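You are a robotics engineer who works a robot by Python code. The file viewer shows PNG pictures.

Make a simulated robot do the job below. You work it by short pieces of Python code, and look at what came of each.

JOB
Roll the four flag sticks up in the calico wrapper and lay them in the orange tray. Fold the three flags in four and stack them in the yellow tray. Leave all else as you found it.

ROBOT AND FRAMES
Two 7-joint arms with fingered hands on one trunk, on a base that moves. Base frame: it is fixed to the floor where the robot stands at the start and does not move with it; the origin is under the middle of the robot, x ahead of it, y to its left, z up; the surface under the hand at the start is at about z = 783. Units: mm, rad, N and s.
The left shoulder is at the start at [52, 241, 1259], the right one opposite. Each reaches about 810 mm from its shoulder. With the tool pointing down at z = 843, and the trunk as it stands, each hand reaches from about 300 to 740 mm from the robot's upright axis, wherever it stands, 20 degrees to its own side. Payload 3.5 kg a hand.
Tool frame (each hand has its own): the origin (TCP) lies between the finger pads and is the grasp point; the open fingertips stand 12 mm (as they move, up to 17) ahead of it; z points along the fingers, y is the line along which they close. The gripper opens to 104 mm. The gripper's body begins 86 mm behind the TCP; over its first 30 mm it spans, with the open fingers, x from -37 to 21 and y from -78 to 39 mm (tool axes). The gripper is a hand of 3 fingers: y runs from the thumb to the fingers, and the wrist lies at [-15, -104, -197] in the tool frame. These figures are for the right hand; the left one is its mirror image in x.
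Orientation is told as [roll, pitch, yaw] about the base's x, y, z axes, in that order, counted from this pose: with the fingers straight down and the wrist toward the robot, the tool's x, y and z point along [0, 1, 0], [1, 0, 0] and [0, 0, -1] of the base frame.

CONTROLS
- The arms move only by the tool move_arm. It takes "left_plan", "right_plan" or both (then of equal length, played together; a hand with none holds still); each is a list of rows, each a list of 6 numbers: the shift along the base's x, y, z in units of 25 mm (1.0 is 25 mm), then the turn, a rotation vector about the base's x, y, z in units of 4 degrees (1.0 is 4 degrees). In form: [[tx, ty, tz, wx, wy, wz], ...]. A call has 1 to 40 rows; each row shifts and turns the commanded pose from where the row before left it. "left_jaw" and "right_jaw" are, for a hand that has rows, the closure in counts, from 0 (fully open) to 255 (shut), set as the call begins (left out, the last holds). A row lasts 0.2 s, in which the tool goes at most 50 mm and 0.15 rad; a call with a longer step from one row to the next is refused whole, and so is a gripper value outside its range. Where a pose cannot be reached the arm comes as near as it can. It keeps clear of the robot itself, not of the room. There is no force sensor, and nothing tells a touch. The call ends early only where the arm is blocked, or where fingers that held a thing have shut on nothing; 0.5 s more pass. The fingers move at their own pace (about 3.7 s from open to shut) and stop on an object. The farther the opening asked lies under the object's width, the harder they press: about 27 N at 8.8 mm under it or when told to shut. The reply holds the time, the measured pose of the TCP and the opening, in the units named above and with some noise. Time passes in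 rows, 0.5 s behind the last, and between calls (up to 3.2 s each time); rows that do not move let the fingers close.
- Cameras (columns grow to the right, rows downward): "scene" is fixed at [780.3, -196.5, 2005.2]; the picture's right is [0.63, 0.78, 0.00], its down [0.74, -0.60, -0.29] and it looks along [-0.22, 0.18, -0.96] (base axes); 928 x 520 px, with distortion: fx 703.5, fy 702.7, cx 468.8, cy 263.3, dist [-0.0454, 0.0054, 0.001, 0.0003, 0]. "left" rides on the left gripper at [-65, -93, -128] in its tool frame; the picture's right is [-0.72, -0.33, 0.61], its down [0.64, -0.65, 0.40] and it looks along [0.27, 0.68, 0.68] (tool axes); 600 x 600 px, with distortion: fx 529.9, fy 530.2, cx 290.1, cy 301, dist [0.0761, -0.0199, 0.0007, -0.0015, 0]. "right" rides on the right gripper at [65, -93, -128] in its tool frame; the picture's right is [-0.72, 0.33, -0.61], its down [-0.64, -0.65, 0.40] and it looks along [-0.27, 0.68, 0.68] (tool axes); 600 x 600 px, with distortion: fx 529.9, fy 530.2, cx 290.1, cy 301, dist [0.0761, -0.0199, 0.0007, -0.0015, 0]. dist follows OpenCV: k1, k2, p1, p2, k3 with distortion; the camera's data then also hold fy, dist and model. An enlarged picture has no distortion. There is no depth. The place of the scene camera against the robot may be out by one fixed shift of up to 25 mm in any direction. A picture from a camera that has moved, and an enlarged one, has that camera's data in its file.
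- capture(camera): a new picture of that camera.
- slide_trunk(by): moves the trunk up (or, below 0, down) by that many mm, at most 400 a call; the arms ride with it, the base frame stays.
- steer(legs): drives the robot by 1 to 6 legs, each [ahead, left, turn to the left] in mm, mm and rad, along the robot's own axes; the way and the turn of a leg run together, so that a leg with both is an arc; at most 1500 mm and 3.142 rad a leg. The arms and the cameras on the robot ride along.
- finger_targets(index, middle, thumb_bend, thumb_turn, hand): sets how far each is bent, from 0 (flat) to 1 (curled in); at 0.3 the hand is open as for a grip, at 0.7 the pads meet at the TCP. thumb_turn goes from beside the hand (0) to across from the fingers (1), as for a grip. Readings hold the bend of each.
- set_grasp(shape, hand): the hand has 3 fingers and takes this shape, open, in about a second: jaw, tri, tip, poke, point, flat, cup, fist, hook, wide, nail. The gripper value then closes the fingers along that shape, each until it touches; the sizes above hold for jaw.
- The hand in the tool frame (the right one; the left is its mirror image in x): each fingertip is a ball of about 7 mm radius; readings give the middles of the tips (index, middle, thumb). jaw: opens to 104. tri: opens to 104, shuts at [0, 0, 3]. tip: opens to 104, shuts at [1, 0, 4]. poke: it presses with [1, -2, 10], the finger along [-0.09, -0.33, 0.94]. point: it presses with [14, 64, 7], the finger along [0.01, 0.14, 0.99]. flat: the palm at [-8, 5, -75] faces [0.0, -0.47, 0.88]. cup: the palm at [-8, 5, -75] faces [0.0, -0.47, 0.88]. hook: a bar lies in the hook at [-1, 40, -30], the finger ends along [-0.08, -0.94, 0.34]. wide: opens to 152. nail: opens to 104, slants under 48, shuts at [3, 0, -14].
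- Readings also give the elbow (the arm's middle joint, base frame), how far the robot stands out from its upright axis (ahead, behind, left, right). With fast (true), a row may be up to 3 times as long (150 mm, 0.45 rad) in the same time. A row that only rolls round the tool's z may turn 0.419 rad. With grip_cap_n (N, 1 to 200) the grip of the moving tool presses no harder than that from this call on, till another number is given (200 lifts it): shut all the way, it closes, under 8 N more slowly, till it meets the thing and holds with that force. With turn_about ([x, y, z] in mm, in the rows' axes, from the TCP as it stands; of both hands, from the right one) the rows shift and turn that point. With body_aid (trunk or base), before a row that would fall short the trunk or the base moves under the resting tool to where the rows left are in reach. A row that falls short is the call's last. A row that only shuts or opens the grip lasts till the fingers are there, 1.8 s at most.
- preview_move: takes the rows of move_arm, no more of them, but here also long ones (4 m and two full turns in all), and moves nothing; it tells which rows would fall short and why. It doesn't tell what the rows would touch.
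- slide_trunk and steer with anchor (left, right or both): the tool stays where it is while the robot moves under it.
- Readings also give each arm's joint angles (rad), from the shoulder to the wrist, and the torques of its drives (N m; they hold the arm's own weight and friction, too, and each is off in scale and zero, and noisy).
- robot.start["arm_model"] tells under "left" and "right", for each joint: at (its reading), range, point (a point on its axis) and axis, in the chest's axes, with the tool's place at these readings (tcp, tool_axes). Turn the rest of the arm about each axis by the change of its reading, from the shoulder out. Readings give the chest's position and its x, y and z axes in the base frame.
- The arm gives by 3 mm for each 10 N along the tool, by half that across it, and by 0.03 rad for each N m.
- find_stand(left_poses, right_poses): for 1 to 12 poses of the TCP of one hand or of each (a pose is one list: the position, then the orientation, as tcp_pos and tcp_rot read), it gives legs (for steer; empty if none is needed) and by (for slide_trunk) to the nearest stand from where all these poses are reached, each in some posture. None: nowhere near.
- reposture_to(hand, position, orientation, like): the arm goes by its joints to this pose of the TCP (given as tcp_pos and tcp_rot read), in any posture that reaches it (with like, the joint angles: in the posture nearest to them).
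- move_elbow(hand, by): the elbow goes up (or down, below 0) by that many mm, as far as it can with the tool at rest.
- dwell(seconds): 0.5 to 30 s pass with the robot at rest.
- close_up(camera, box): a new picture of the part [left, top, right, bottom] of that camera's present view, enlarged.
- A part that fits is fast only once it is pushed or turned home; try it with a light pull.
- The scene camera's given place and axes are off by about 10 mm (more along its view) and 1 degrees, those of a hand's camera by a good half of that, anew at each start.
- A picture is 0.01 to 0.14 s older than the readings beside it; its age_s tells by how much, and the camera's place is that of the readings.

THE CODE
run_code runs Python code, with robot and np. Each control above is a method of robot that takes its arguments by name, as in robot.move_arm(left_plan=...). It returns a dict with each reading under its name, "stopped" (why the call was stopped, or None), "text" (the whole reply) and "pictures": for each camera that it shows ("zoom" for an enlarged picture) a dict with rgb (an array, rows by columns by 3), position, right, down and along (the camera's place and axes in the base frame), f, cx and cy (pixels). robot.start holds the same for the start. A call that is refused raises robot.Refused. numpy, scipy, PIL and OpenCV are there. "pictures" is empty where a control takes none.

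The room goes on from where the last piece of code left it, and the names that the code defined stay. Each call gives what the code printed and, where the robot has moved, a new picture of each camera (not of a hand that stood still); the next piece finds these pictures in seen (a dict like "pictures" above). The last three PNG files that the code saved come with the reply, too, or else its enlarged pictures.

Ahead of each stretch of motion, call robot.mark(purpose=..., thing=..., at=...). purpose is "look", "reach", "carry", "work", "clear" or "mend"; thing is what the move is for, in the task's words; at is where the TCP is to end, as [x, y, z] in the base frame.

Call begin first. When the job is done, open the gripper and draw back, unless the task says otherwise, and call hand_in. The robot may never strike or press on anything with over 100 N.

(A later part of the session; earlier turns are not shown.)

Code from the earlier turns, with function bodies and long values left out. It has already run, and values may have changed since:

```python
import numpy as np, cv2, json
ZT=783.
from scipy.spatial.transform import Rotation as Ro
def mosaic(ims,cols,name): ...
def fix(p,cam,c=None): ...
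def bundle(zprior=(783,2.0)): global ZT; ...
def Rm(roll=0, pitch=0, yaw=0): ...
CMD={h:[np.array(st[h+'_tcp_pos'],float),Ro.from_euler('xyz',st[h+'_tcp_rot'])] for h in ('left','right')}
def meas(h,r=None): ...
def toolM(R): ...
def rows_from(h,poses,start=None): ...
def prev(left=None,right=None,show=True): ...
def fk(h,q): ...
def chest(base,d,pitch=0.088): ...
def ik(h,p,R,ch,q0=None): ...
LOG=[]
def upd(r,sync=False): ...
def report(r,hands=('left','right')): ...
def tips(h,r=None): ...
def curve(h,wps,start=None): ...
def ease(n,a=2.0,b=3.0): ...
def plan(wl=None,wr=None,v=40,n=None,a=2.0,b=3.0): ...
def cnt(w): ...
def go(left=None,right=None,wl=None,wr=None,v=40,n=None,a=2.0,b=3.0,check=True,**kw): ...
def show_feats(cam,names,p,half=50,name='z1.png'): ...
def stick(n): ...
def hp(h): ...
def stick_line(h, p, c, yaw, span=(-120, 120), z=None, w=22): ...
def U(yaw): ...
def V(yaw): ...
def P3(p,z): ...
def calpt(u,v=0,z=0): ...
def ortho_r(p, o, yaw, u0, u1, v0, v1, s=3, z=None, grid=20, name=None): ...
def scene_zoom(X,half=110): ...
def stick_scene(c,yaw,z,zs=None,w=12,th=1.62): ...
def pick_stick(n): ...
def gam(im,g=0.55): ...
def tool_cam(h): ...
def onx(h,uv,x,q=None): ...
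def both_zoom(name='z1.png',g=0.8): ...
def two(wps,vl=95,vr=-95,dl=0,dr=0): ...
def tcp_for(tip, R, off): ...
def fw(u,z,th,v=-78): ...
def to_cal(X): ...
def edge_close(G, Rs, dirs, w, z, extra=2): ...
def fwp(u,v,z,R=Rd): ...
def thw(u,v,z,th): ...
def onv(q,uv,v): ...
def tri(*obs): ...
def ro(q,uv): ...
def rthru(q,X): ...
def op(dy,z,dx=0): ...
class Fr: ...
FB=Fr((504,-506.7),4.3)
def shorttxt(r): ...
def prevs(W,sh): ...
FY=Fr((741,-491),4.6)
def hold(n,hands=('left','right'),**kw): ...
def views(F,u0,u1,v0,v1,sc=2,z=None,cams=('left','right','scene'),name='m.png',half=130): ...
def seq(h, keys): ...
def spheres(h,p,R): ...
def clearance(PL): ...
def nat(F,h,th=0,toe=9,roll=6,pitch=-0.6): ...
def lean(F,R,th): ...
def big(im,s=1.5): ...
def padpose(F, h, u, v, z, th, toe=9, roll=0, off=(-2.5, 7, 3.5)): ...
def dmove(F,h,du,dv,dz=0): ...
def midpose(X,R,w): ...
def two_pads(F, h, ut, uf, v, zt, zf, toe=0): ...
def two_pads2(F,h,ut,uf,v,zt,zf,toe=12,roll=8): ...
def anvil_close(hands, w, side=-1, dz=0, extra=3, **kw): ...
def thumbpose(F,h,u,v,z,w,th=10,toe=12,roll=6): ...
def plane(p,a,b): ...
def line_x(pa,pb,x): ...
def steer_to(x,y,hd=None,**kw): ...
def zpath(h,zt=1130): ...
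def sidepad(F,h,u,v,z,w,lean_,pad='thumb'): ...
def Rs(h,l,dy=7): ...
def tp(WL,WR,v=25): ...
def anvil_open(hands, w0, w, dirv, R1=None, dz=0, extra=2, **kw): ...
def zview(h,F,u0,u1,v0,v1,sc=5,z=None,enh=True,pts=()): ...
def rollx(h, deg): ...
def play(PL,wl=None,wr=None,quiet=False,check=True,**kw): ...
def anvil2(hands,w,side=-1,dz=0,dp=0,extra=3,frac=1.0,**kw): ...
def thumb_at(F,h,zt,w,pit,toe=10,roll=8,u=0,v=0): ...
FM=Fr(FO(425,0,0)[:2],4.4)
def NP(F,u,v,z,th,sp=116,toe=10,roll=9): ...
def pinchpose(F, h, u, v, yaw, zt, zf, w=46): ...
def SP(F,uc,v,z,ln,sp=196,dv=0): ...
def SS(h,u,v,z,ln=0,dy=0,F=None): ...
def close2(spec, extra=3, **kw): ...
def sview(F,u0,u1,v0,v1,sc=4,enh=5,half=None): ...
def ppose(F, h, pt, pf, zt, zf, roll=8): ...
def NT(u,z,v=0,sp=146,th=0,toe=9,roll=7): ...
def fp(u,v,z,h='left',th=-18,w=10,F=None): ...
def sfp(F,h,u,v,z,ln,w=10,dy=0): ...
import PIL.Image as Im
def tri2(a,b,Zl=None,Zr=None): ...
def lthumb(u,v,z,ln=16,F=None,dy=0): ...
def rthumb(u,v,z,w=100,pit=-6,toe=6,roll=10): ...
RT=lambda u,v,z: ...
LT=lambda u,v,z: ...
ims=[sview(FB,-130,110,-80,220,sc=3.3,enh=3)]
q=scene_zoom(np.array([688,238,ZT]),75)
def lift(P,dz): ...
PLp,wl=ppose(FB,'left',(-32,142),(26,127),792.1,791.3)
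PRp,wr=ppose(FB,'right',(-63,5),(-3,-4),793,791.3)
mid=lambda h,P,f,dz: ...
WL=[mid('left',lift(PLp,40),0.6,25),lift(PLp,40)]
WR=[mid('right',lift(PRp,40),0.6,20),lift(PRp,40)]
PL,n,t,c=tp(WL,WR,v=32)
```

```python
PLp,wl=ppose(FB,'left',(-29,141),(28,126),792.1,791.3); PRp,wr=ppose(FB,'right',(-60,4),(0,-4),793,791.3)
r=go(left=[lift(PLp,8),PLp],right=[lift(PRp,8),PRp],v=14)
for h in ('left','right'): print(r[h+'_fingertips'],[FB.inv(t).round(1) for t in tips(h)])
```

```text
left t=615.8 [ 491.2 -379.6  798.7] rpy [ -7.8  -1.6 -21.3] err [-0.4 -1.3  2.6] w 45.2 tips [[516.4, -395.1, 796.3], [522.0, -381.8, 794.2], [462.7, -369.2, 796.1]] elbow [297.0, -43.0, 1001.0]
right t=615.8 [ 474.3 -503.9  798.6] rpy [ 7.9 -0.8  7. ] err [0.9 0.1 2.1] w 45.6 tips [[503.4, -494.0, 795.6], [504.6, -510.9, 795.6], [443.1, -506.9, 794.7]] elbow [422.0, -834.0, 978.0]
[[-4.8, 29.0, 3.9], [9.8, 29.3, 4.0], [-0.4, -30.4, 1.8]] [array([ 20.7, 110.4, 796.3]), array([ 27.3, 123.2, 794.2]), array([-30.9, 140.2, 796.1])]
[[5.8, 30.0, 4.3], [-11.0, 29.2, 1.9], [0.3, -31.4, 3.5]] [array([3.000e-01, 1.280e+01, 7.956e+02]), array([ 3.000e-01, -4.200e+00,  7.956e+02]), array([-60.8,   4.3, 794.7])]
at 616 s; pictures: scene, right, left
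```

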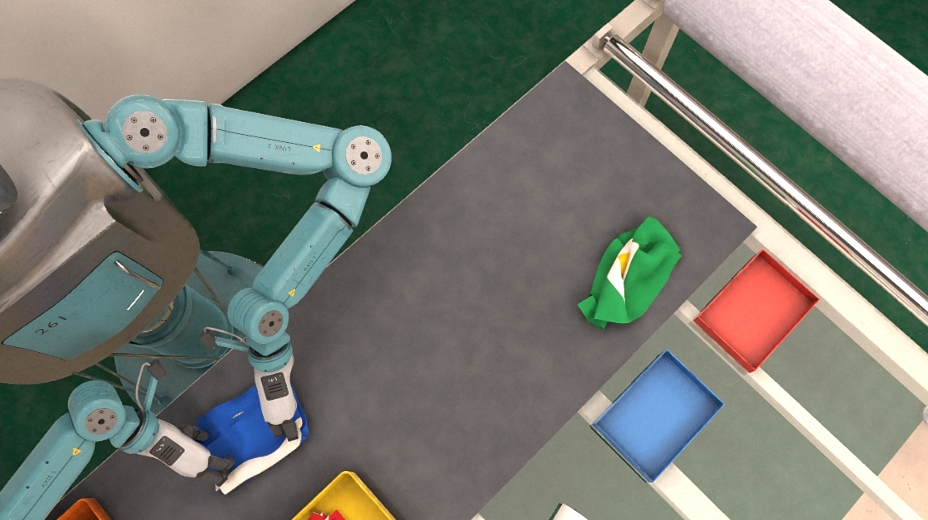

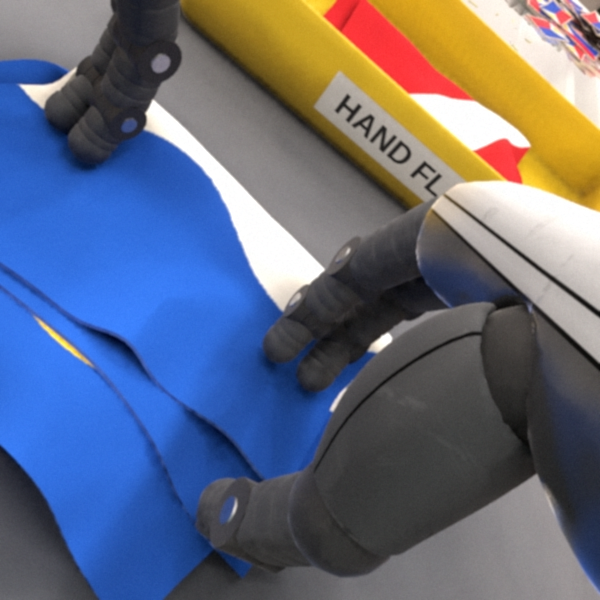

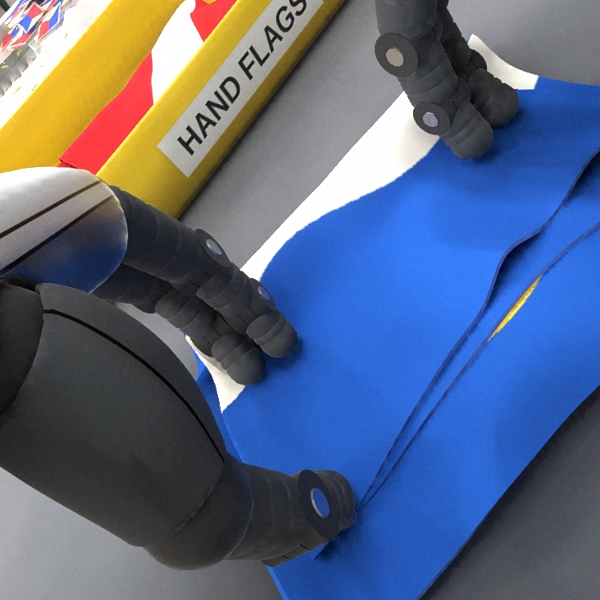

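```python
r=close2({'left':(45,0,0.3,1.5,0.5),'right':(46,0,-0.3,-2,-2)})
print(r['left_gripper_width'],r['right_gripper_width'])
robot.mark(purpose='carry',thing='blue flag',at=[float(x) for x in CMD['right'][0]+[0,0,35]])
r=go(left=[(dmove(FB,'left',8,0,40),CMD['left'][1])],right=[(dmove(FB,'right',8,0,40),CMD['right'][1])],v=14)
```

```text
left t=618.6 [ 491.3 -380.5  799.7] rpy [ -8.3  -0.9 -21.2] err [-0.3 -2.2  3.3] w 0.2 tips [[490.9, -387.1, 796.6], [506.0, -375.0, 794.0], [481.9, -376.3, 796.2]] elbow [298.0, -43.0, 1001.0]
right t=618.6 [ 473.  -503.5  798.8] rpy [ 8.2 -2.7  7.1] err [-0.4  0.5  2.6] w 6.8 tips [[477.1, -496.7, 796.2], [501.2, -510.2, 795.2], [465.7, -504.0, 794.5]] elbow [420.0, -835.0, 975.0]
0.2 6.8
left t=620.3 [ 499.2 -378.   837. ] rpy [ -8.2  -0.7 -21.1] err [-0.4 -0.3  0.6] w 0.0 tips [[498.8, -384.6, 833.9], [511.4, -371.3, 831.8], [489.8, -373.8, 833.6]] elbow [308.0, -41.0, 1017.0]
right t=620.3 [ 482.  -503.9  836.2] rpy [ 8.  -2.6  7. ] err [ 0.6 -0.5 -0. ] w 4.4 tips [[486.4, -496.6, 832.4], [506.5, -511.2, 832.6], [477.9, -505.6, 833.0]] elbow [430.0, -832.0, 990.0]
at 620 s; pictures: scene, right, left
```

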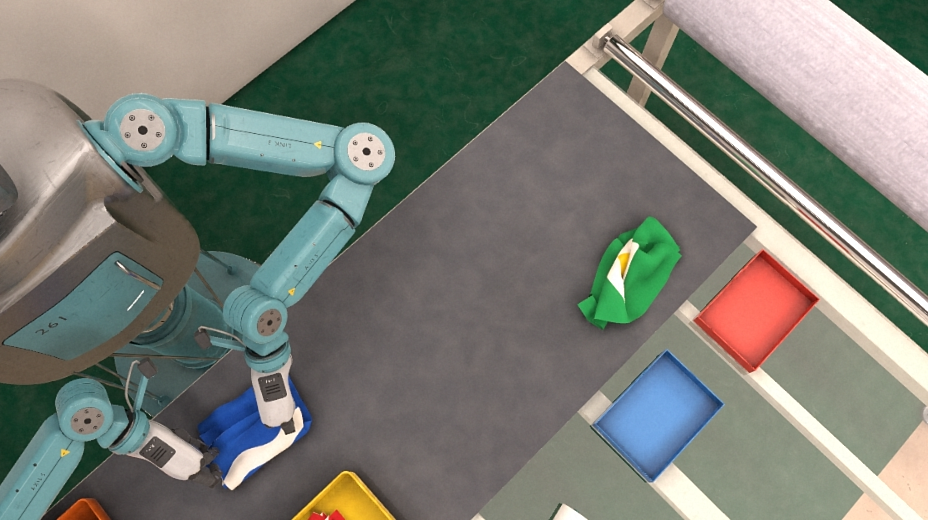

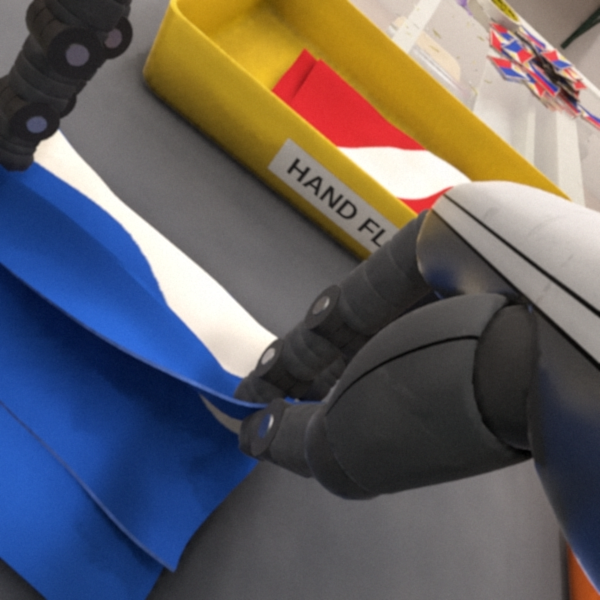

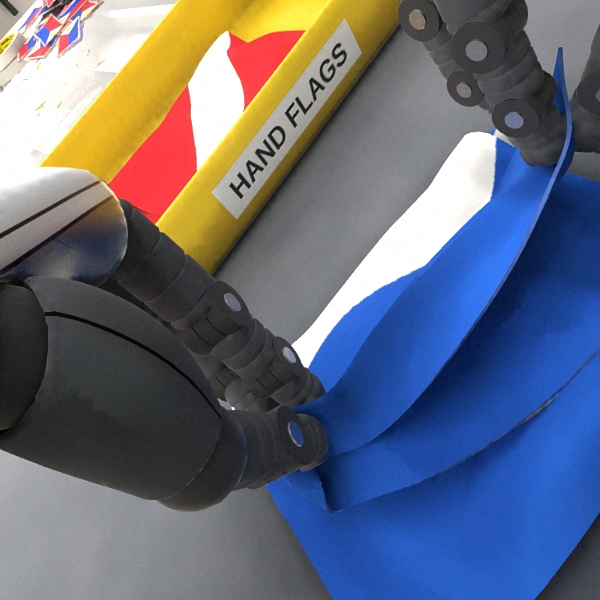

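```python
pl,Rl=CMD['left']; pr,Rr=CMD['right']
spB=np.linalg.norm((pl-pr)[:2]); print(spB)
Rz=lambda a: Ro.from_rotvec([0,0,np.radians(a)])
RlB=Rz(12)*Rl; RrB=Rz(10)*Rr
def BP(F,u,v,z,sp=None): 
    sp=sp or spB; return (F(u,v+sp/2,z),RlB),(F(u,v-sp/2,z),RrB)
a=BP(FB,15,66,940); b=BP(FB,55,66,1085)
a=((a[0][0],Rz(-5)*RlB),(a[1][0],Rz(-5)*RrB))
PL,n,t,c=tp([a[0],b[0]],[a[1],b[1]],v=30); print(n,t,c)
robot.mark(purpose='carry',thing='blue flag',at=[float(x) for x in b[1][0]])
r=play(PL)
```

```text
126.99827665956651
12 OK 36
left t=623.2 [ 548.7 -374.2 1085.5] rpy [-8.1 -0.6 -9.1] err [-0.4 -0.8  0.5] w 0.0 tips [[549.7, -380.7, 1082.4], [559.2, -365.1, 1080.3], [539.1, -371.6, 1082.6]] elbow [384.0, -80.1, 1140.0]
right t=623.2 [ 559.5 -500.1 1084.6] rpy [ 8.  -2.2 17.2] err [ 0.8 -0.  -0.4] w 4.4 tips [[562.5, -492.1, 1080.8], [584.8, -503.0, 1080.8], [556.4, -502.7, 1081.4]] elbow [475.0, -819.0, 1138.0]
at 623 s; pictures: scene, right, left
```

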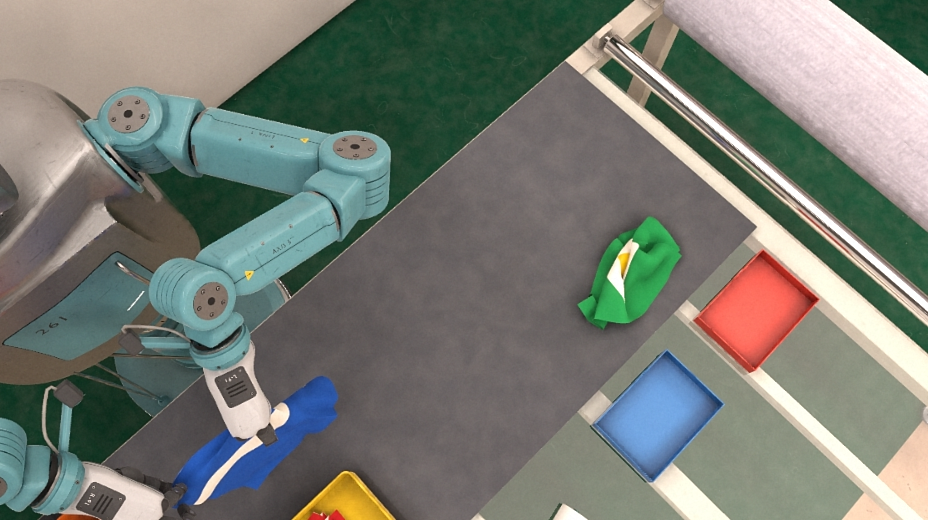

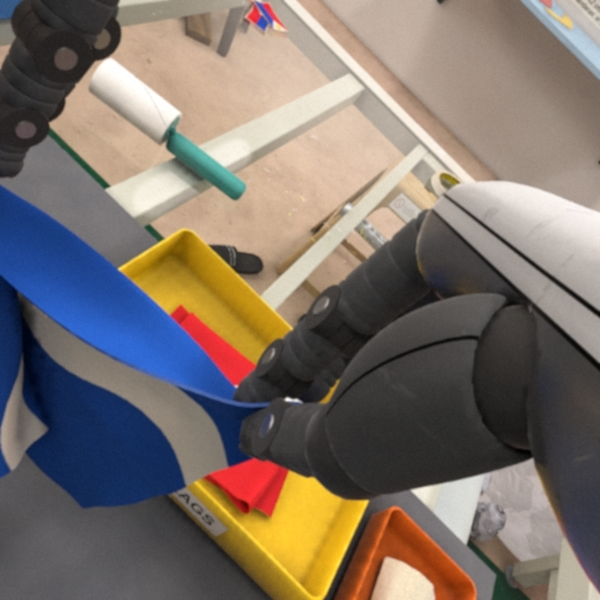

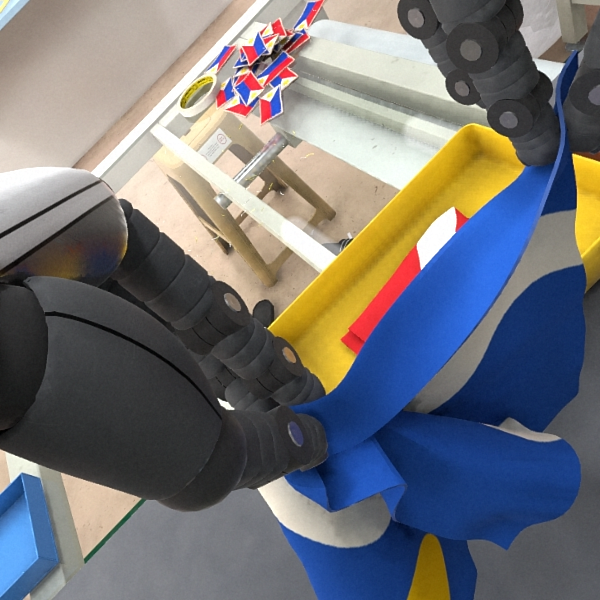

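```python
for L in LOG:
    if 'clock' in L and 330<L['clock']<560 and 'left_tcp_pos' in L:
        a=FM.inv(np.array(L['left_tcp_pos'])); b=FM.inv(np.array(L['right_tcp_pos']))
        print('%.0f'%L['clock'],a.round(0),'%.0f'%np.degrees(L['left_tcp_rot'][2]),'%.0f'%L['left_gripper_width'],'|',b.round(0),'%.0f'%np.degrees(L['right_tcp_rot'][2]),'%.0f'%L['right_gripper_width'],np.round(L['robot x, y, heading'][:2],0))
```

```text
333 [-40. 450. 930.] -85 69 | [ 95. 240. 930.] 94 72 [ 23. 157.]
335 [-89. 353. 795.] -85 69 | [ 98. 351. 795.] 95 72 [ 23. 157.]
341 [-88. 353. 796.] -85 0 | [ 97. 350. 795.] 95 0 [ 23. 157.]
344 [-87. 124. 972.] -85 0 | [ 99. 133. 972.] 95 0 [ 23. 157.]
349 [-89. 319. 803.] -85 0 | [ 98. 328. 803.] 95 0 [ 23. 157.]
352 [-86. 213. 838.] -85 44 | [105. 214. 838.] 95 45 [ 23. 157.]
353 [-91. 218. 796.] -85 48 | [106. 226. 795.] 95 48 [ 23. 157.]
358 [-91. 218. 797.] -85 0 | [106. 225. 795.] 94 0 [ 23. 157.]
359 [-91. 222. 848.] -85 0 | [106. 230. 848.] 95 0 [ 23. 157.]
361 [-90. 216. 798.] -85 0 | [105. 222. 808.] 95 0 [ 23. 157.]
364 [-92. 191. 811.] -85 51 | [106. 221. 808.] 95 0 [ 23. 157.]
365 [-91. 191. 801.] -85 52 | [106. 221. 808.] 95 0 [ 23. 157.]
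366 [-88. 132. 801.] -85 51 | [106. 159. 808.] 95 0 [ 23. 157.]
368 [-88. 172. 797.] -85 50 | [106. 159. 809.] 95 0 [ 23. 157.]
372 [-88. 171. 797.] -85 5 | [106. 158. 809.] 95 0 [ 23. 157.]
374 [-88. 173. 835.] -85 4 | [106. 163. 850.] 94 0 [ 23. 157.]
377 [ -91.  138. 1078.] -85 4 | [ 107.  139. 1106.] 95 0 [ 23. 157.]
380 [ -91.  131. 1135.] -85 4 | [ 109.  132. 1140.] 95 0 [ 23. 157.]
385 [-93. 383. 923.] -85 4 | [108. 384. 950.] 95 0 [ 23. 157.]
388 [-93. 415. 976.] -85 4 | [107. 391. 968.] 95 0 [ 23. 157.]
391 [-104.  308.  847.] -78 4 | [ 90. 337. 849.] 102 0 [ 23. 157.]
393 [-106.  257.  810.] -78 4 | [ 87. 297. 810.] 102 0 [ 23. 157.]
396 [-108.  467.  877.] -78 4 | [ 89. 503. 881.] 102 0 [ 23. 157.]
400 [-107.  269.  829.] -78 4 | [ 88. 308. 830.] 102 0 [ 23. 157.]
403 [-107.  262.  797.] -79 4 | [ 88. 301. 797.] 102 0 [ 23. 157.]
405 [-104.  240.  796.] -79 34 | [ 91. 280. 796.] 102 46 [ 23. 157.]
408 [-104.  240.  796.] -79 33 | [ 80. 309. 797.] 102 26 [ 23. 157.]
411 [-104.  240.  796.] -79 33 | [ 77. 321. 795.] 102 104 [ 23. 157.]
415 [ 48. 418. 905.] 2 53 | [ 74. 249. 906.] 22 104 [ 23. 157.]
417 [-10. 374. 840.] 3 50 | [  2. 247. 840.] 24 49 [ 23. 157.]
419 [ -9. 376. 796.] 3 50 | [  2. 245. 796.] 21 49 [ 23. 157.]
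423 [ -9. 375. 797.] 3 2 | [  2. 245. 796.] 21 0 [ 23. 157.]
425 [ -9. 376. 825.] 3 0 | [  2. 244. 824.] 21 0 [ 23. 157.]
428 [ -9. 376. 825.] 3 0 | [-18. 250. 796.] 15 60 [ 23. 157.]
432 [ -9. 376. 825.] 3 0 | [  7. 255. 797.] 15 0 [ 23. 157.]
434 [ -9. 378. 845.] 3 0 | [  5. 252. 845.] 15 0 [ 23. 157.]
435 [ -9. 382. 884.] 3 0 | [  2. 249. 885.] 15 0 [ 23. 157.]
438 [-23. 418. 841.] 3 0 | [ 12. 286. 850.] 15 0 [ 23. 157.]
440 [-11. 423. 863.] 3 0 | [ 44. 299. 907.] 15 0 [ 23. 157.]
443 [-44. 435. 807.] 3 0 | [-38. 305. 808.] 15 0 [ 23. 157.]
446 [-42. 442. 818.] 3 49 | [-38. 286. 811.] 15 49 [ 23. 157.]
446 [-42. 442. 818.] 3 49 | [-38. 286. 811.] 15 49 [ 23. 157.]
448 [ 31. 427. 797.] -10 51 | [ 28. 316. 797.] 14 51 [ 23. 157.]
451 [ 10. 431. 797.] -10 0 | [  5. 313. 797.] 14 1 [ 23. 157.]
454 [  8. 436. 874.] -9 0 | [  9. 311. 875.] 14 0 [ 23. 157.]
458 [ -0. 478. 805.] -2 0 | [ -3. 359. 805.] 23 0 [ 23. 157.]
463 [ -0. 479. 805.] -2 0 | [ -0. 371. 798.] 23 0 [ 23. 157.]
467 [ -0. 479. 805.] -2 0 | [ 25. 379. 796.] 23 51 [ 23. 157.]
468 [ -0. 479. 805.] -2 0 | [ 26. 379. 796.] 23 53 [ 23. 157.]
470 [ -0. 479. 805.] -2 0 | [  5. 372. 797.] 23 0 [ 23. 157.]
473 [  6. 480. 874.] -2 0 | [  7. 366. 874.] 23 0 [ 23. 157.]
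476 [  48.  329. 1029.] -6 0 | [  47.  213. 1029.] 14 0 [ 23. 157.]
480 [  49.   30. 1029.] -6 0 | [  49.  -87. 1029.] 14 0 [  47. -141.]
485 [  9.  90. 812.] -6 0 | [ 10. -26. 812.] 15 0 [  47. -141.]
487 [-75.  90. 814.] -6 45 | [-75. -26. 814.] 15 45 [  47. -141.]
491 [-55.  41. 916.] -86 45 | [  90. -130.  915.] 95 45 [  47. -141.]
494 [-45.  -4. 798.] -86 45 | [ 77. -67. 796.] 71 45 [  47. -141.]
498 [-46.  -5. 798.] -86 0 | [ 77. -66. 797.] 71 0 [  47. -141.]
501 [-58.  -8. 880.] -86 0 | [ 98. -40. 880.] 94 0 [  47. -141.]
505 [ -78.  124. 1130.] -86 0 | [ 117.  124. 1131.] 95 0 [  47. -141.]
514 [ -69. -155.  879.] -86 0 | [ 126. -155.  878.] 94 0 [  47. -141.]
517 [-97.  47. 814.] -85 0 | [ 98.  47. 814.] 94 0 [  47. -141.]
518 [-98.  52. 802.] -85 0 | [ 97.  57. 801.] 94 0 [  47. -141.]
520 [-98.  92. 804.] -85 36 | [ 98.  97. 805.] 94 35 [  47. -141.]
523 [-69.  39. 797.] -85 15 | [ 70.  55. 796.] 94 16 [  47. -141.]
526 [-70.  72. 796.] -85 84 | [ 70.  89. 795.] 94 70 [  47. -141.]
528 [-88.  39. 884.] -85 84 | [100. -46. 884.] 94 85 [  47. -141.]
531 [-96. -29. 796.] -76 43 | [101.   5. 796.] 105 42 [  47. -141.]
534 [-92. -48. 796.] -76 1 | [105. -13. 796.] 104 0 [  47. -141.]
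536 [-92. -36. 846.] -76 0 | [104.  -6. 846.] 105 0 [  47. -141.]
539 [-81.  99. 986.] -86 0 | [118.  99. 985.] 94 0 [  47. -141.]
546 [ -78. -105.  802.] -86 0 | [ 122. -105.  802.] 94 0 [  47. -141.]
550 [ 36.  45. 845.] -2 53 | [ 23. -94. 845.] 9 52 [  47. -141.]
553 [ 35.  54. 814.] -10 53 | [ 22. -95. 796.] 8 52 [  47. -141.]
556 [ 35.  52. 813.] -12 53 | [ 21. -96. 797.] 8 52 [  47. -141.]
557 [ 36.  47. 796.] -13 53 | [ 21. -95. 797.] 8 52 [  47. -141.]
at 623 s; pictures: none, as the robot has not moved
```

```python
FN=Fr(FM(0,100,0)[:2],4.4)
robot.mark(purpose='carry',thing='blue flag',at=[float(x) for x in FN(-42,-40,806)])
r=steer_to(39.5,-41.3,0.074)
print(FN.inv(CMD['left'][0]),FN.inv(CMD['right'][0]))
```

```text
leg [ 1.5600e+00  4.7205e+02 -1.0000e-02] -> [38.6, -41.7, 0.09] None
left t=626.3 [ 508.3  106.5 1085.5] rpy [-8.1 -0.6 -8.3] err [0. 0. 0.] w 0.0 tips [[509.4, 100.0, 1082.4], [518.7, 115.8, 1080.3], [498.7, 108.9, 1082.6]] elbow [339.0, 399.0, 1140.0]
right t=626.3 [ 520.2  -19.5 1084.4] rpy [ 8.  -2.2 18. ] err [0. 0. 0.] w 4.4 tips [[523.1, -11.5, 1080.6], [545.6, -22.0, 1080.6], [517.1, -22.2, 1081.2]] elbow [441.0, -338.0, 1138.0]
[  53.92378176  112.89301637 1085.5       ] [  56.12211197  -13.64858685 1084.4       ]
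at 626 s; pictures: scene, right, left
```

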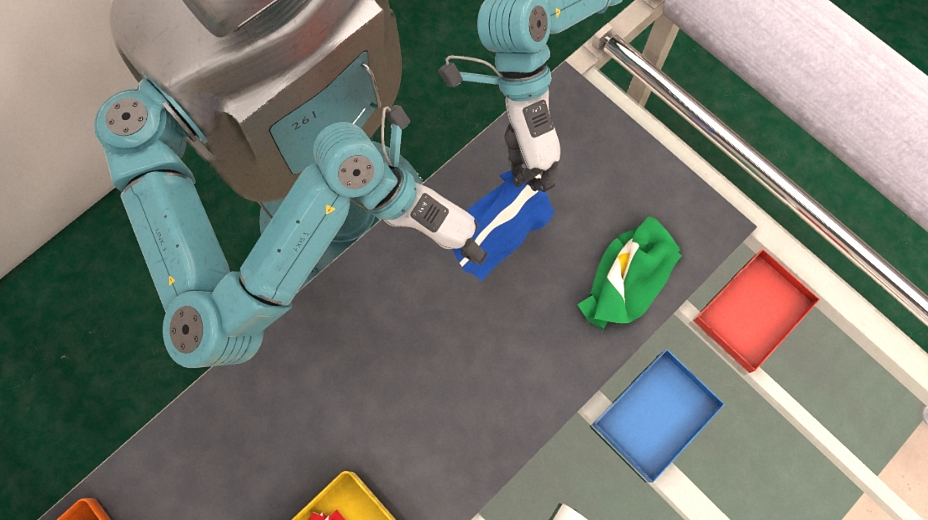

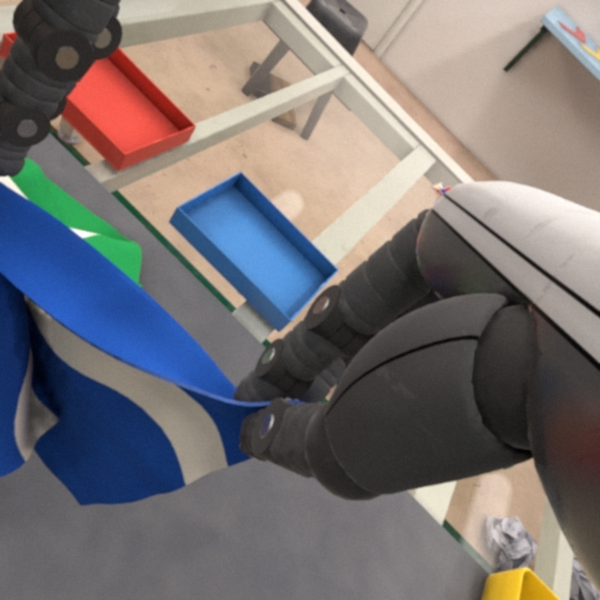

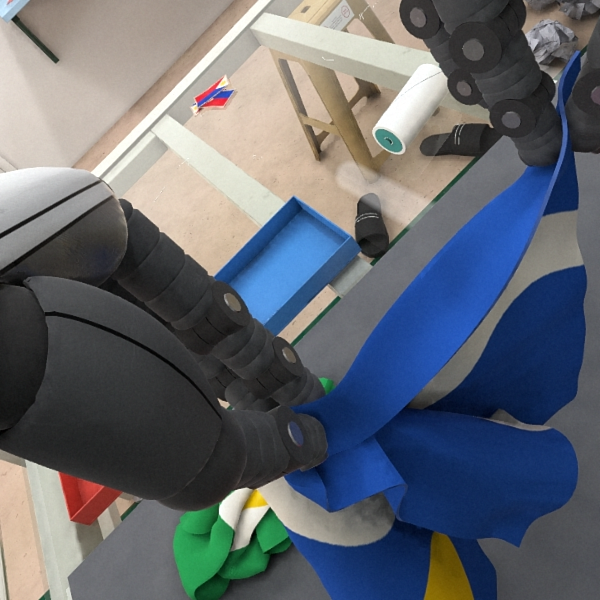

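```python
W=[BP(FN,150,-25,1075),BP(FN,212,-45,1035),BP(FN,190,-45,975),BP(FN,105,-45,900),BP(FN,20,-45,840),BP(FN,-40,-45,806)]
PL,n,t,c=tp([w[0] for w in W],[w[1] for w in W],v=26); print(n,t,c)
if t=='OK': r=play(PL)
mosaic([sview(FN,-130,260,-200,200,sc=2.2,enh=2)],1,'m.png')
```

```text
24 OK 36
left t=634.1 [422.1   5.8 806.3] rpy [-8.2 -0.5 -9.3] err [0.2 0.6 0.3] w 0.0 tips [[423.1, -0.8, 803.2], [432.6, 14.9, 801.1], [412.5, 8.4, 803.4]] elbow [318.0, 344.0, 971.0]
right t=634.1 [ 431.9 -121.7  806.5] rpy [ 7.9 -2.2 17.2] err [ 0.3 -0.3  0.5] w 4.4 tips [[434.9, -113.7, 802.7], [457.2, -124.6, 802.7], [428.8, -124.3, 803.3]] elbow [304.0, -472.0, 979.0]
at 634 s; pictures: scene, right, left, m.png
```

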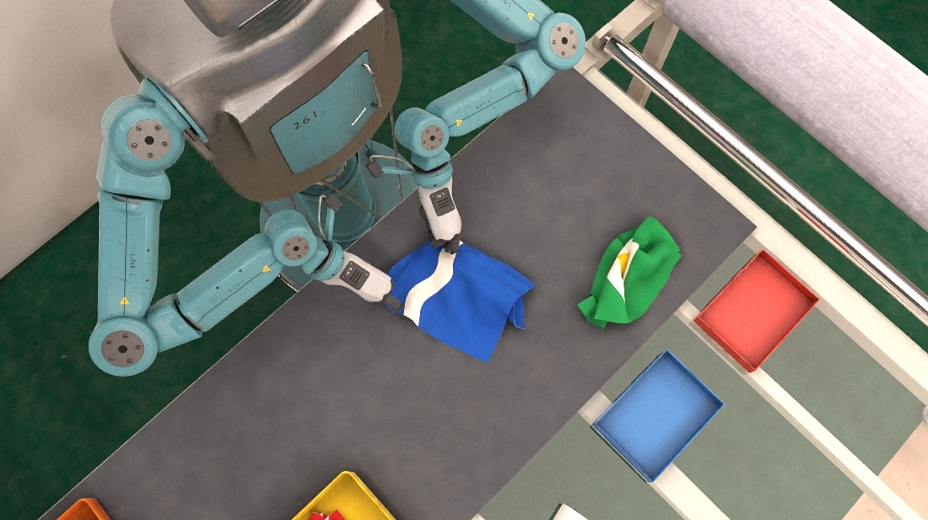

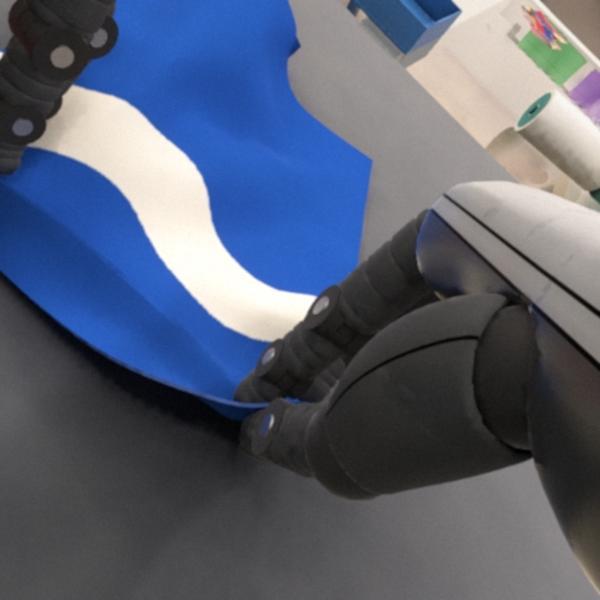

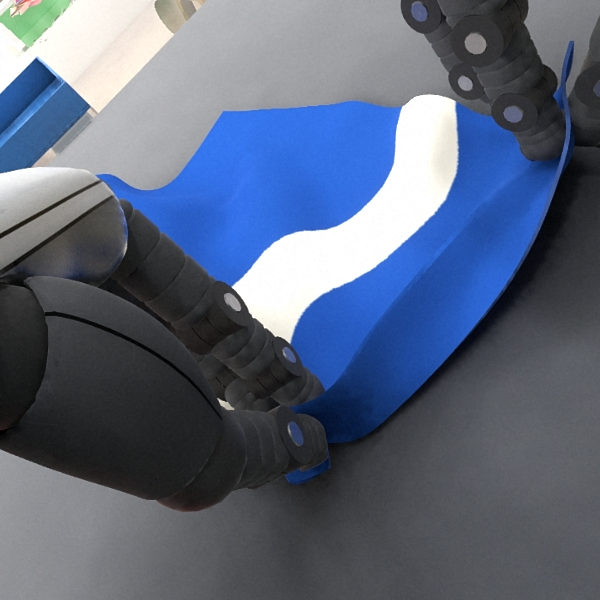

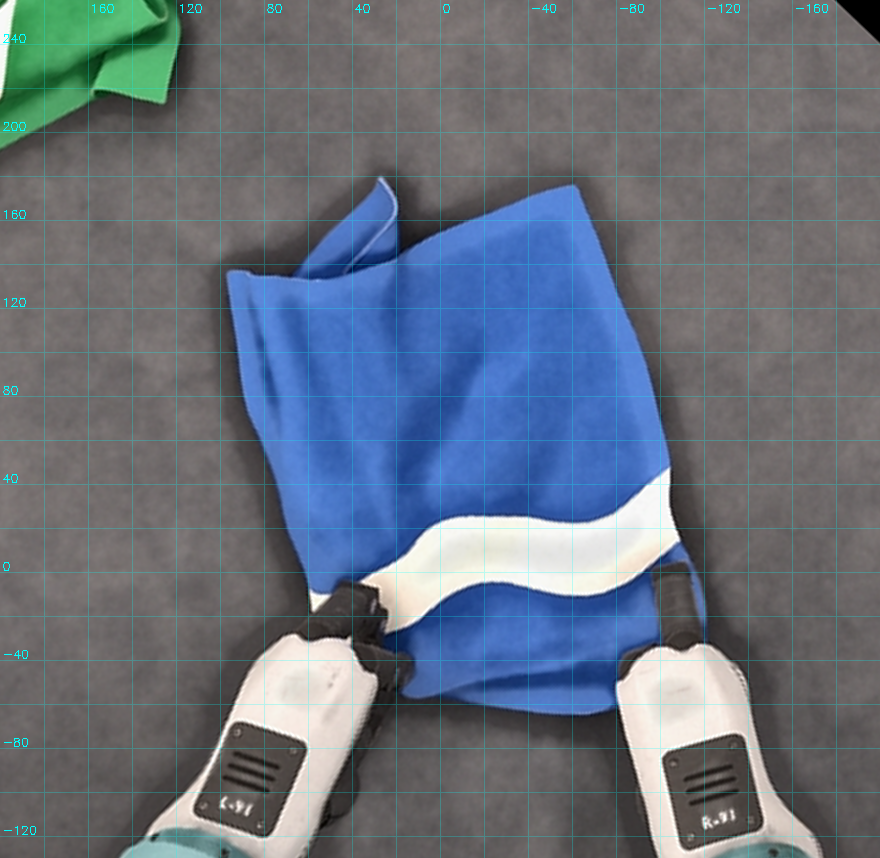

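```python
robot.mark(purpose='clear',thing='blue flag',at=[float(x) for x in FN(-55,-45,850)])
a=BP(FN,-44,-45,799); b=BP(FN,-58,-45,800)
PL={h:seq(h,[(2,*a[i]),(4,*b[i])]) for i,h in enumerate(('left','right'))}
r=play(PL,wl=46,wr=46)
G=Fr(FN(58,-96,0)[:2],4.4+16)
hl=SS('left',-100,75,900,0,F=G); hr=SS('right',100,0,900,0,F=G)
a=BP(FN,-55,-45,850)
ml=(FN(-62,5,885),Rz(-25)*RlB); mr=(FN(50,-115,890),Rz(45)*RrB)
PL,n,t,c=tp([a[0],ml,hl],[a[1],mr,hr],v=34); print(n,t,clearance(PL))
if t=='OK' and c>5:
    robot.mark(purpose='reach',thing='blue flag: corners of the short edge',at=[float(x) for x in G(100,30,796)])
    r=play(PL)
    mosaic([zview(h,G,-150,150,-60,200,sc=2.5,z=786,enh=False) for h in('left','right')]+[sview(G,-150,150,-60,200,sc=2.5,enh=2)],3,'m.png')
```

```text
left t=635.7 [404.2   4.  799.7] rpy [-8.2 -0.5 -9.3] err [ 0.3  0.2 -0.3] w 46.6 tips [[433.2, -7.0, 796.8], [435.0, 8.8, 794.3], [373.7, 9.0, 796.8]] elbow [314.0, 342.0, 965.0]
right t=635.7 [ 413.5 -123.5  800.7] rpy [ 7.9 -2.3 17.2] err [-0.2 -0.7  0.7] w 46.2 tips [[441.5, -108.4, 798.8], [445.7, -124.3, 796.5], [383.2, -133.0, 797.3]] elbow [297.0, -476.0, 976.0]
21 right hand would fall short: row 2, 3 (row 2: joint 4 at its end (1 is at the shoulder); short by 25.0 mm and 0.0 rad; another posture of the arm reaches the last pose; with body_aid the robot looks for a place from which the rows [36, 37, 41, 56, 73, 72, 71, 72, 75, 78, 82, 86, 91, 96, 102, 110, 119, 130, 139, 144, 145]
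at 636 s; pictures: scene, right, left
```

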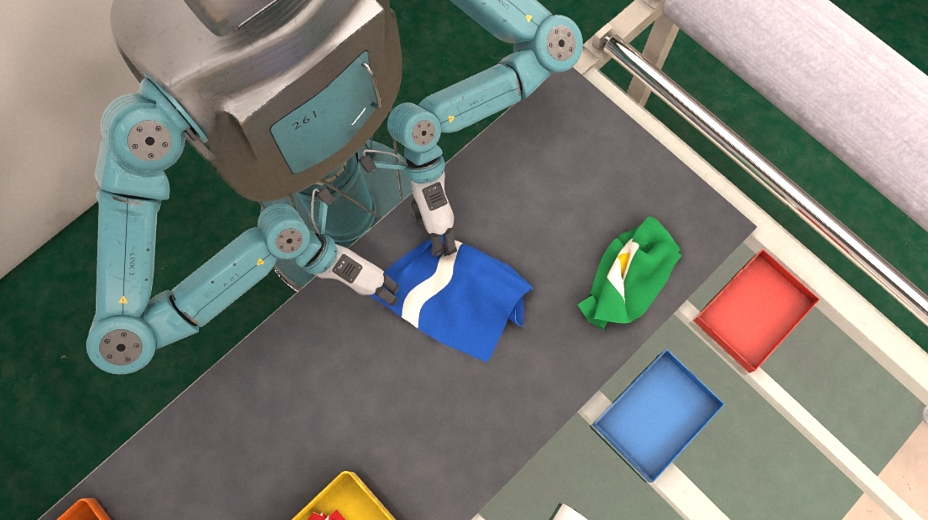

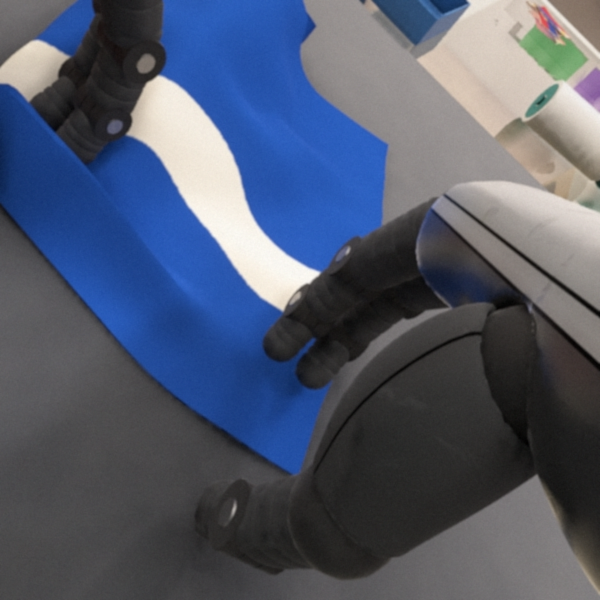

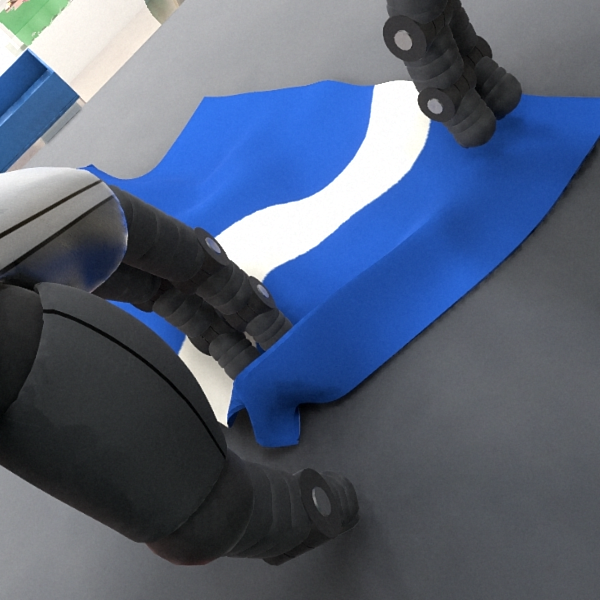

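```python
hl=SS('left',-100,45,880,0,F=G); hr=SS('right',100,10,880,0,F=G)
al=(FN(-48,20,845),Rz(-5)*RlB); ar=(FN(-25,-110,840),Rz(8)*RrB)
ml=(FN(-50,-15,880),Rz(-30)*RlB); mr=(FN(60,-110,880),Rz(45)*RrB)
PL,n,t,c=tp([al,ml,hl],[ar,mr,hr],v=34); print(n,t,clearance(PL))
if t=='OK' and c>5:
    robot.mark(purpose='reach',thing='blue flag: corners of the short edge',at=[float(x) for x in G(100,30,796)])
    r=play(PL)
    mosaic([zview(h,G,-150,150,-60,200,sc=2.4,z=786,enh=False) for h in('left','right')]+[sview(G,-150,150,-60,200,sc=2.4,enh=2)],3,'m.png')
```

```text
19 OK [40, 51, 70, 75, 72, 69, 67, 66, 68, 72, 77, 84, 92, 103, 109, 113, 117, 121, 123]
left t=640.3 [418.9 -94.1 879.6] rpy [ -0.1   0.  -69.7] err [-0.1  0.  -0.4] w 46.8 tips [[424.1, -124.6, 875.6], [439.7, -118.1, 876.3], [408.5, -65.0, 877.0]] elbow [383.0, 288.0, 1055.0]
right t=640.3 [618.6 -57.1 880.7] rpy [ 2.000e-01 -1.000e-01  1.104e+02] err [-0.   0.1  0.7] w 46.2 tips [[602.4, -29.9, 876.8], [618.2, -24.9, 876.7], [629.4, -86.1, 877.8]] elbow [438.0, -306.0, 1067.0]
at 640 s; pictures: scene, right, left, m.png
```

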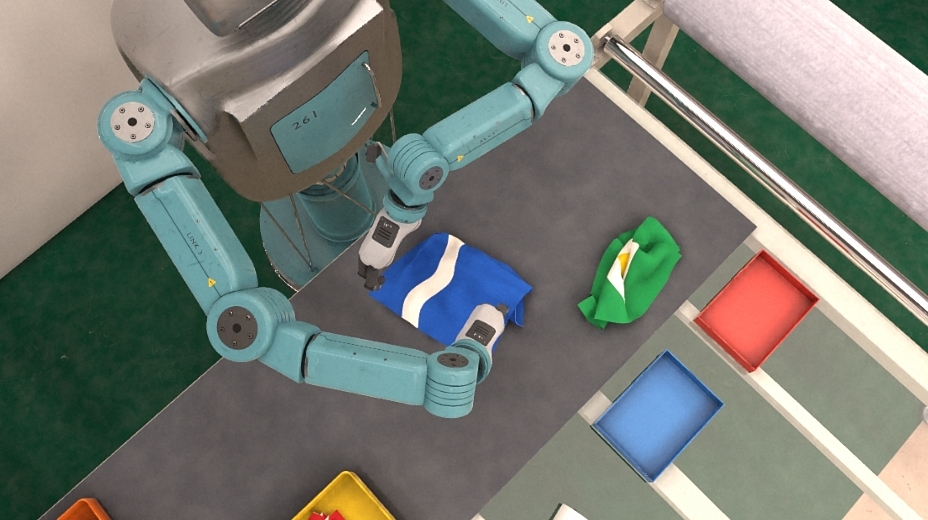

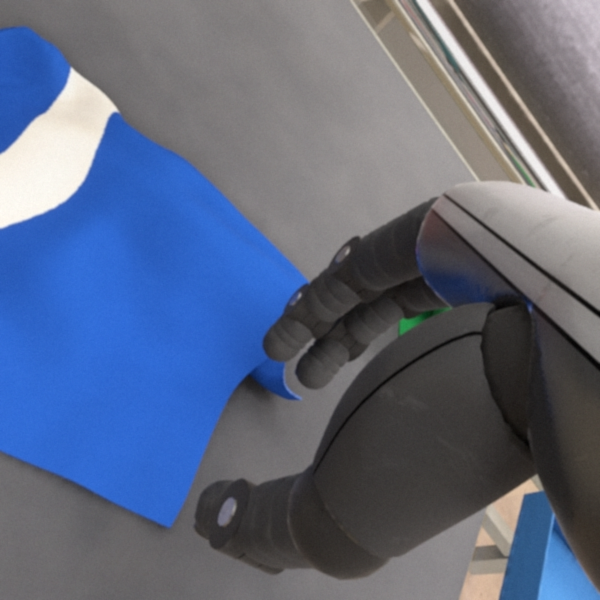

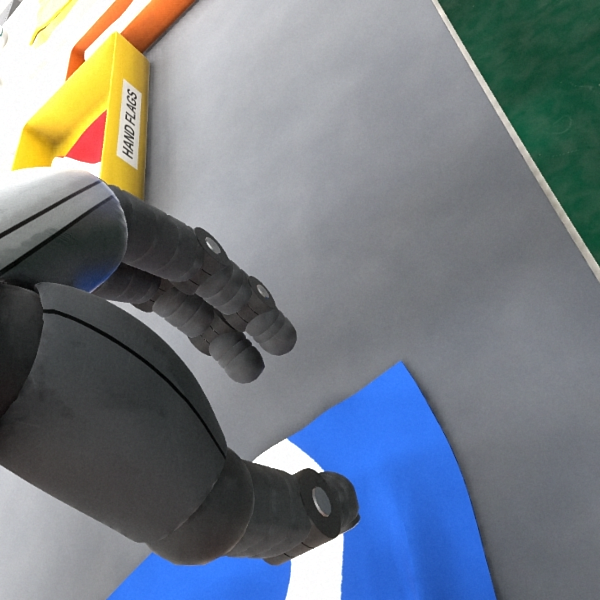

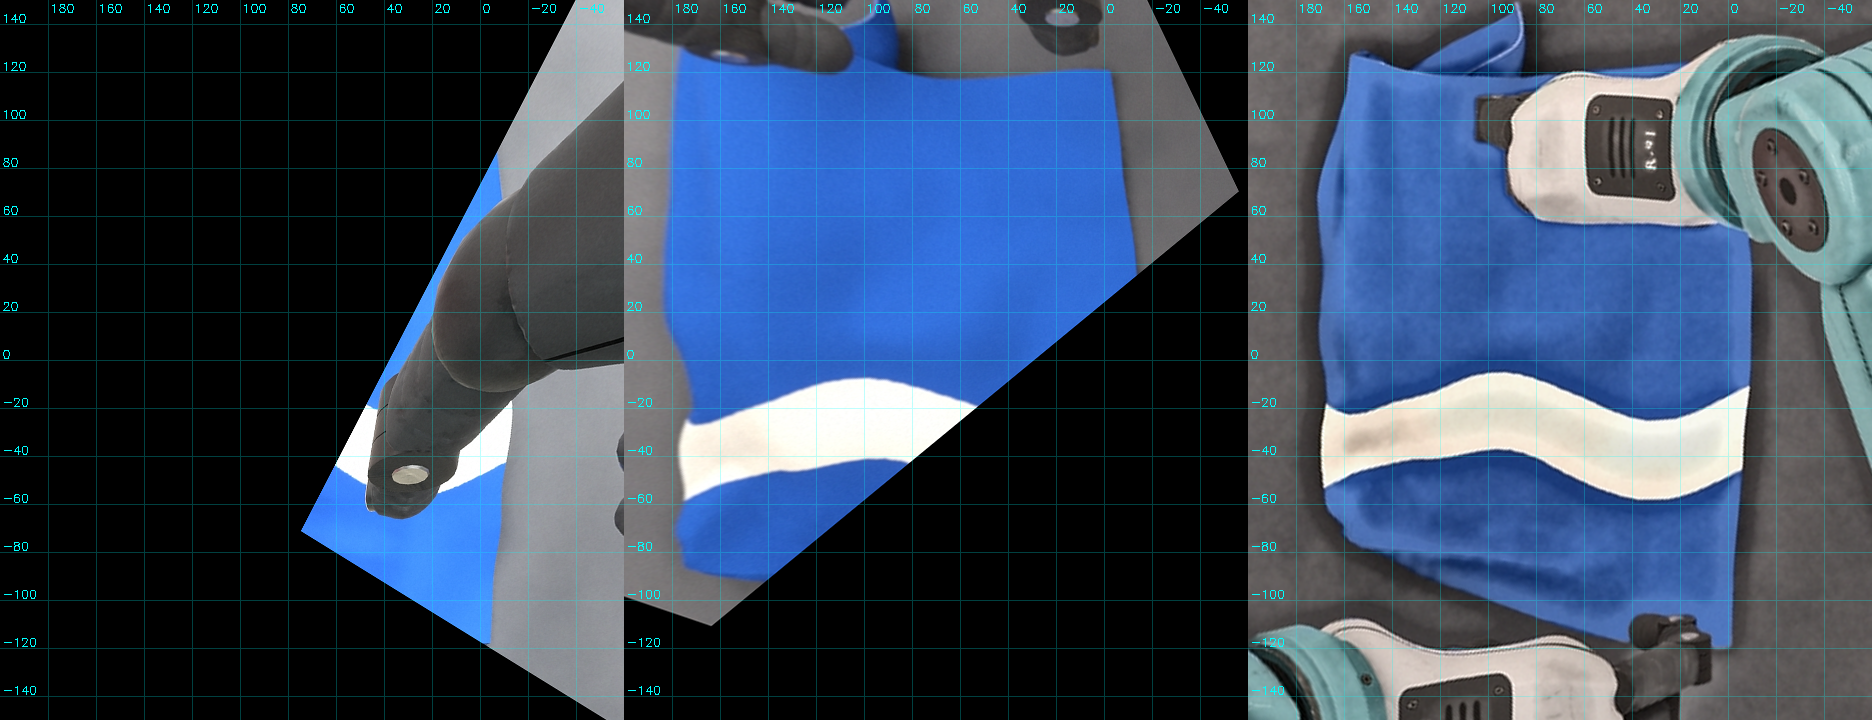

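```python
Pl=pinchpose(G,'left',-98,31,-90,789.5,789,w=46); Pr=pinchpose(G,'right',98,32,90,789.5,789,w=46)
r=go(left=[lift(Pl,25),Pl],right=[lift(Pr,25),Pr],v=22)
for h in ('left','right'): print(r[h+'_fingertips'],[G.inv(t).round(1) for t in tips(h)])
```

```text
left t=642.2 [ 425.7 -106.7  795.5] rpy [ -0.   -0.1 -69.6] err [-0.  -0.1  2.5] w 46.4 tips [[430.9, -137.2, 791.6], [446.6, -131.1, 792.0], [414.7, -76.5, 792.9]] elbow [371.0, 274.0, 1011.0]
right t=642.2 [608.6 -37.1 794.6] rpy [-1.000e-01  3.000e-01  1.104e+02] err [-0.5  0.2  1.6] w 46.2 tips [[592.4, -10.0, 790.4], [608.3, -4.9, 790.5], [619.2, -66.8, 791.7]] elbow [429.0, -284.0, 1029.0]
[[-5.7, 30.4, 4.0], [11.1, 30.1, 3.6], [0.2, -32.2, 2.5]] [array([-1.038e+02,  5.000e-01,  7.916e+02]), array([-87. ,   0.8, 792. ]), array([-97.9,  63.1, 792.9])]
[[5.7, 31.1, 4.0], [-10.9, 30.3, 4.0], [0.4, -31.5, 3.1]] [array([ 91.9,  63.4, 790.4]), array([108.5,  62.7, 790.5]), array([ 97.2,   0.9, 791.7])]
at 642 s; pictures: scene, right, left
```

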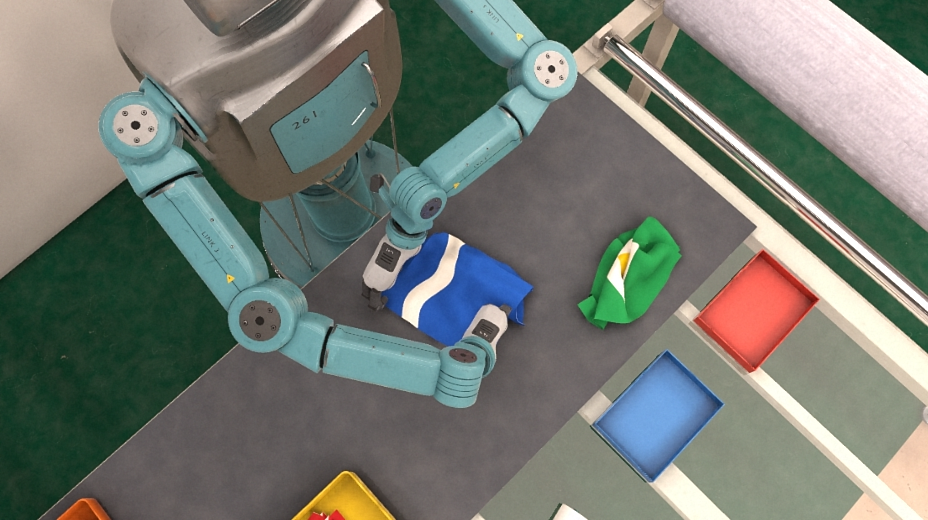

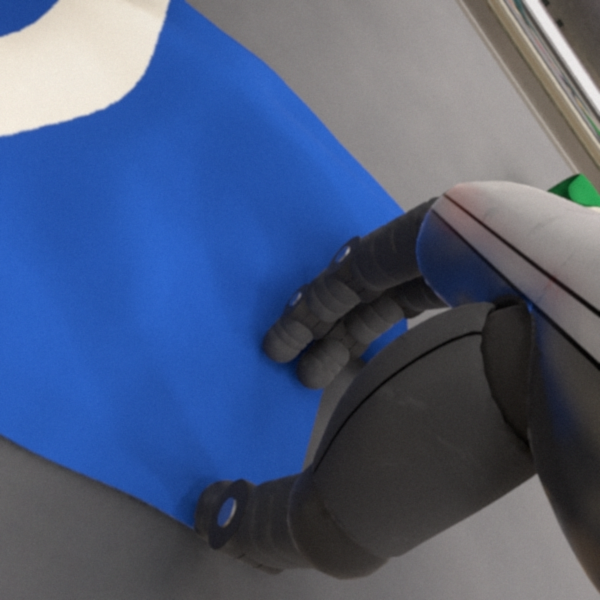

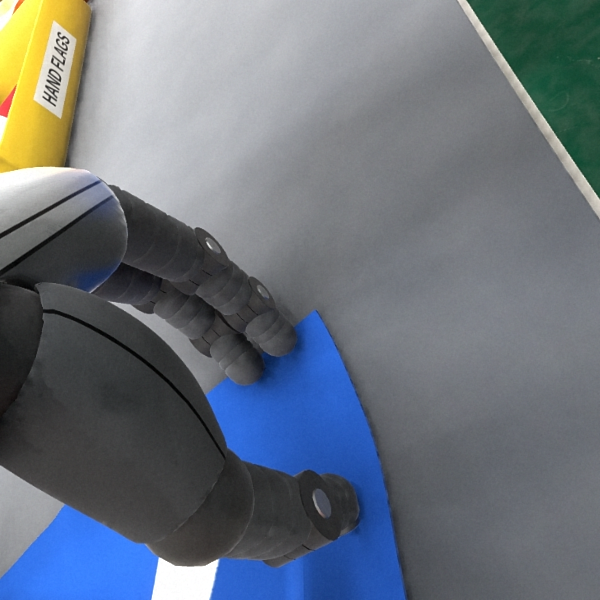

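```python
r=close2({'left':(46,0,0.3,0,0),'right':(46,0,0,0,0)})
robot.mark(purpose='work',thing='blue flag: shake out and lay flat',at=[float(x) for x in FN(110,125,1130)])
r=go(left=[(dmove(G,'left',0,10,50),CMD['left'][1])],right=[(dmove(G,'right',0,10,50),CMD['right'][1])],v=16)
```

```text
left t=646.8 [ 425.8 -107.4  795. ] rpy [  0.1  -0.2 -69.7] err [ 0.1 -0.8  1.8] w 6.4 tips [[423.9, -118.1, 793.5], [437.5, -106.4, 792.4], [422.7, -102.9, 793.6]] elbow [371.0, 274.0, 1010.0]
right t=646.8 [609.1 -37.5 795.2] rpy [-1.000e-01  4.000e-01  1.103e+02] err [ 0.  -0.2  2.2] w 0.0 tips [[602.1, -37.7, 791.2], [619.9, -30.4, 791.6], [613.1, -48.6, 791.2]] elbow [429.0, -283.0, 1029.0]
left t=648.4 [422.3 -97.6 843. ] rpy [ -0.1   0.  -69.6] err [ 0.1 -0.4 -0.2] w 6.2 tips [[420.7, -108.3, 841.5], [434.0, -96.6, 840.4], [419.2, -93.1, 841.6]] elbow [378.0, 285.0, 1034.0]
right t=648.4 [605.5 -28.4 843.3] rpy [  0.    0.4 110.3] err [-0.1 -0.5  0.3] w 0.0 tips [[598.5, -28.6, 839.3], [616.3, -21.3, 839.7], [609.0, -38.3, 839.2]] elbow [434.0, -292.0, 1047.0]
at 648 s; pictures: scene, right, left
```

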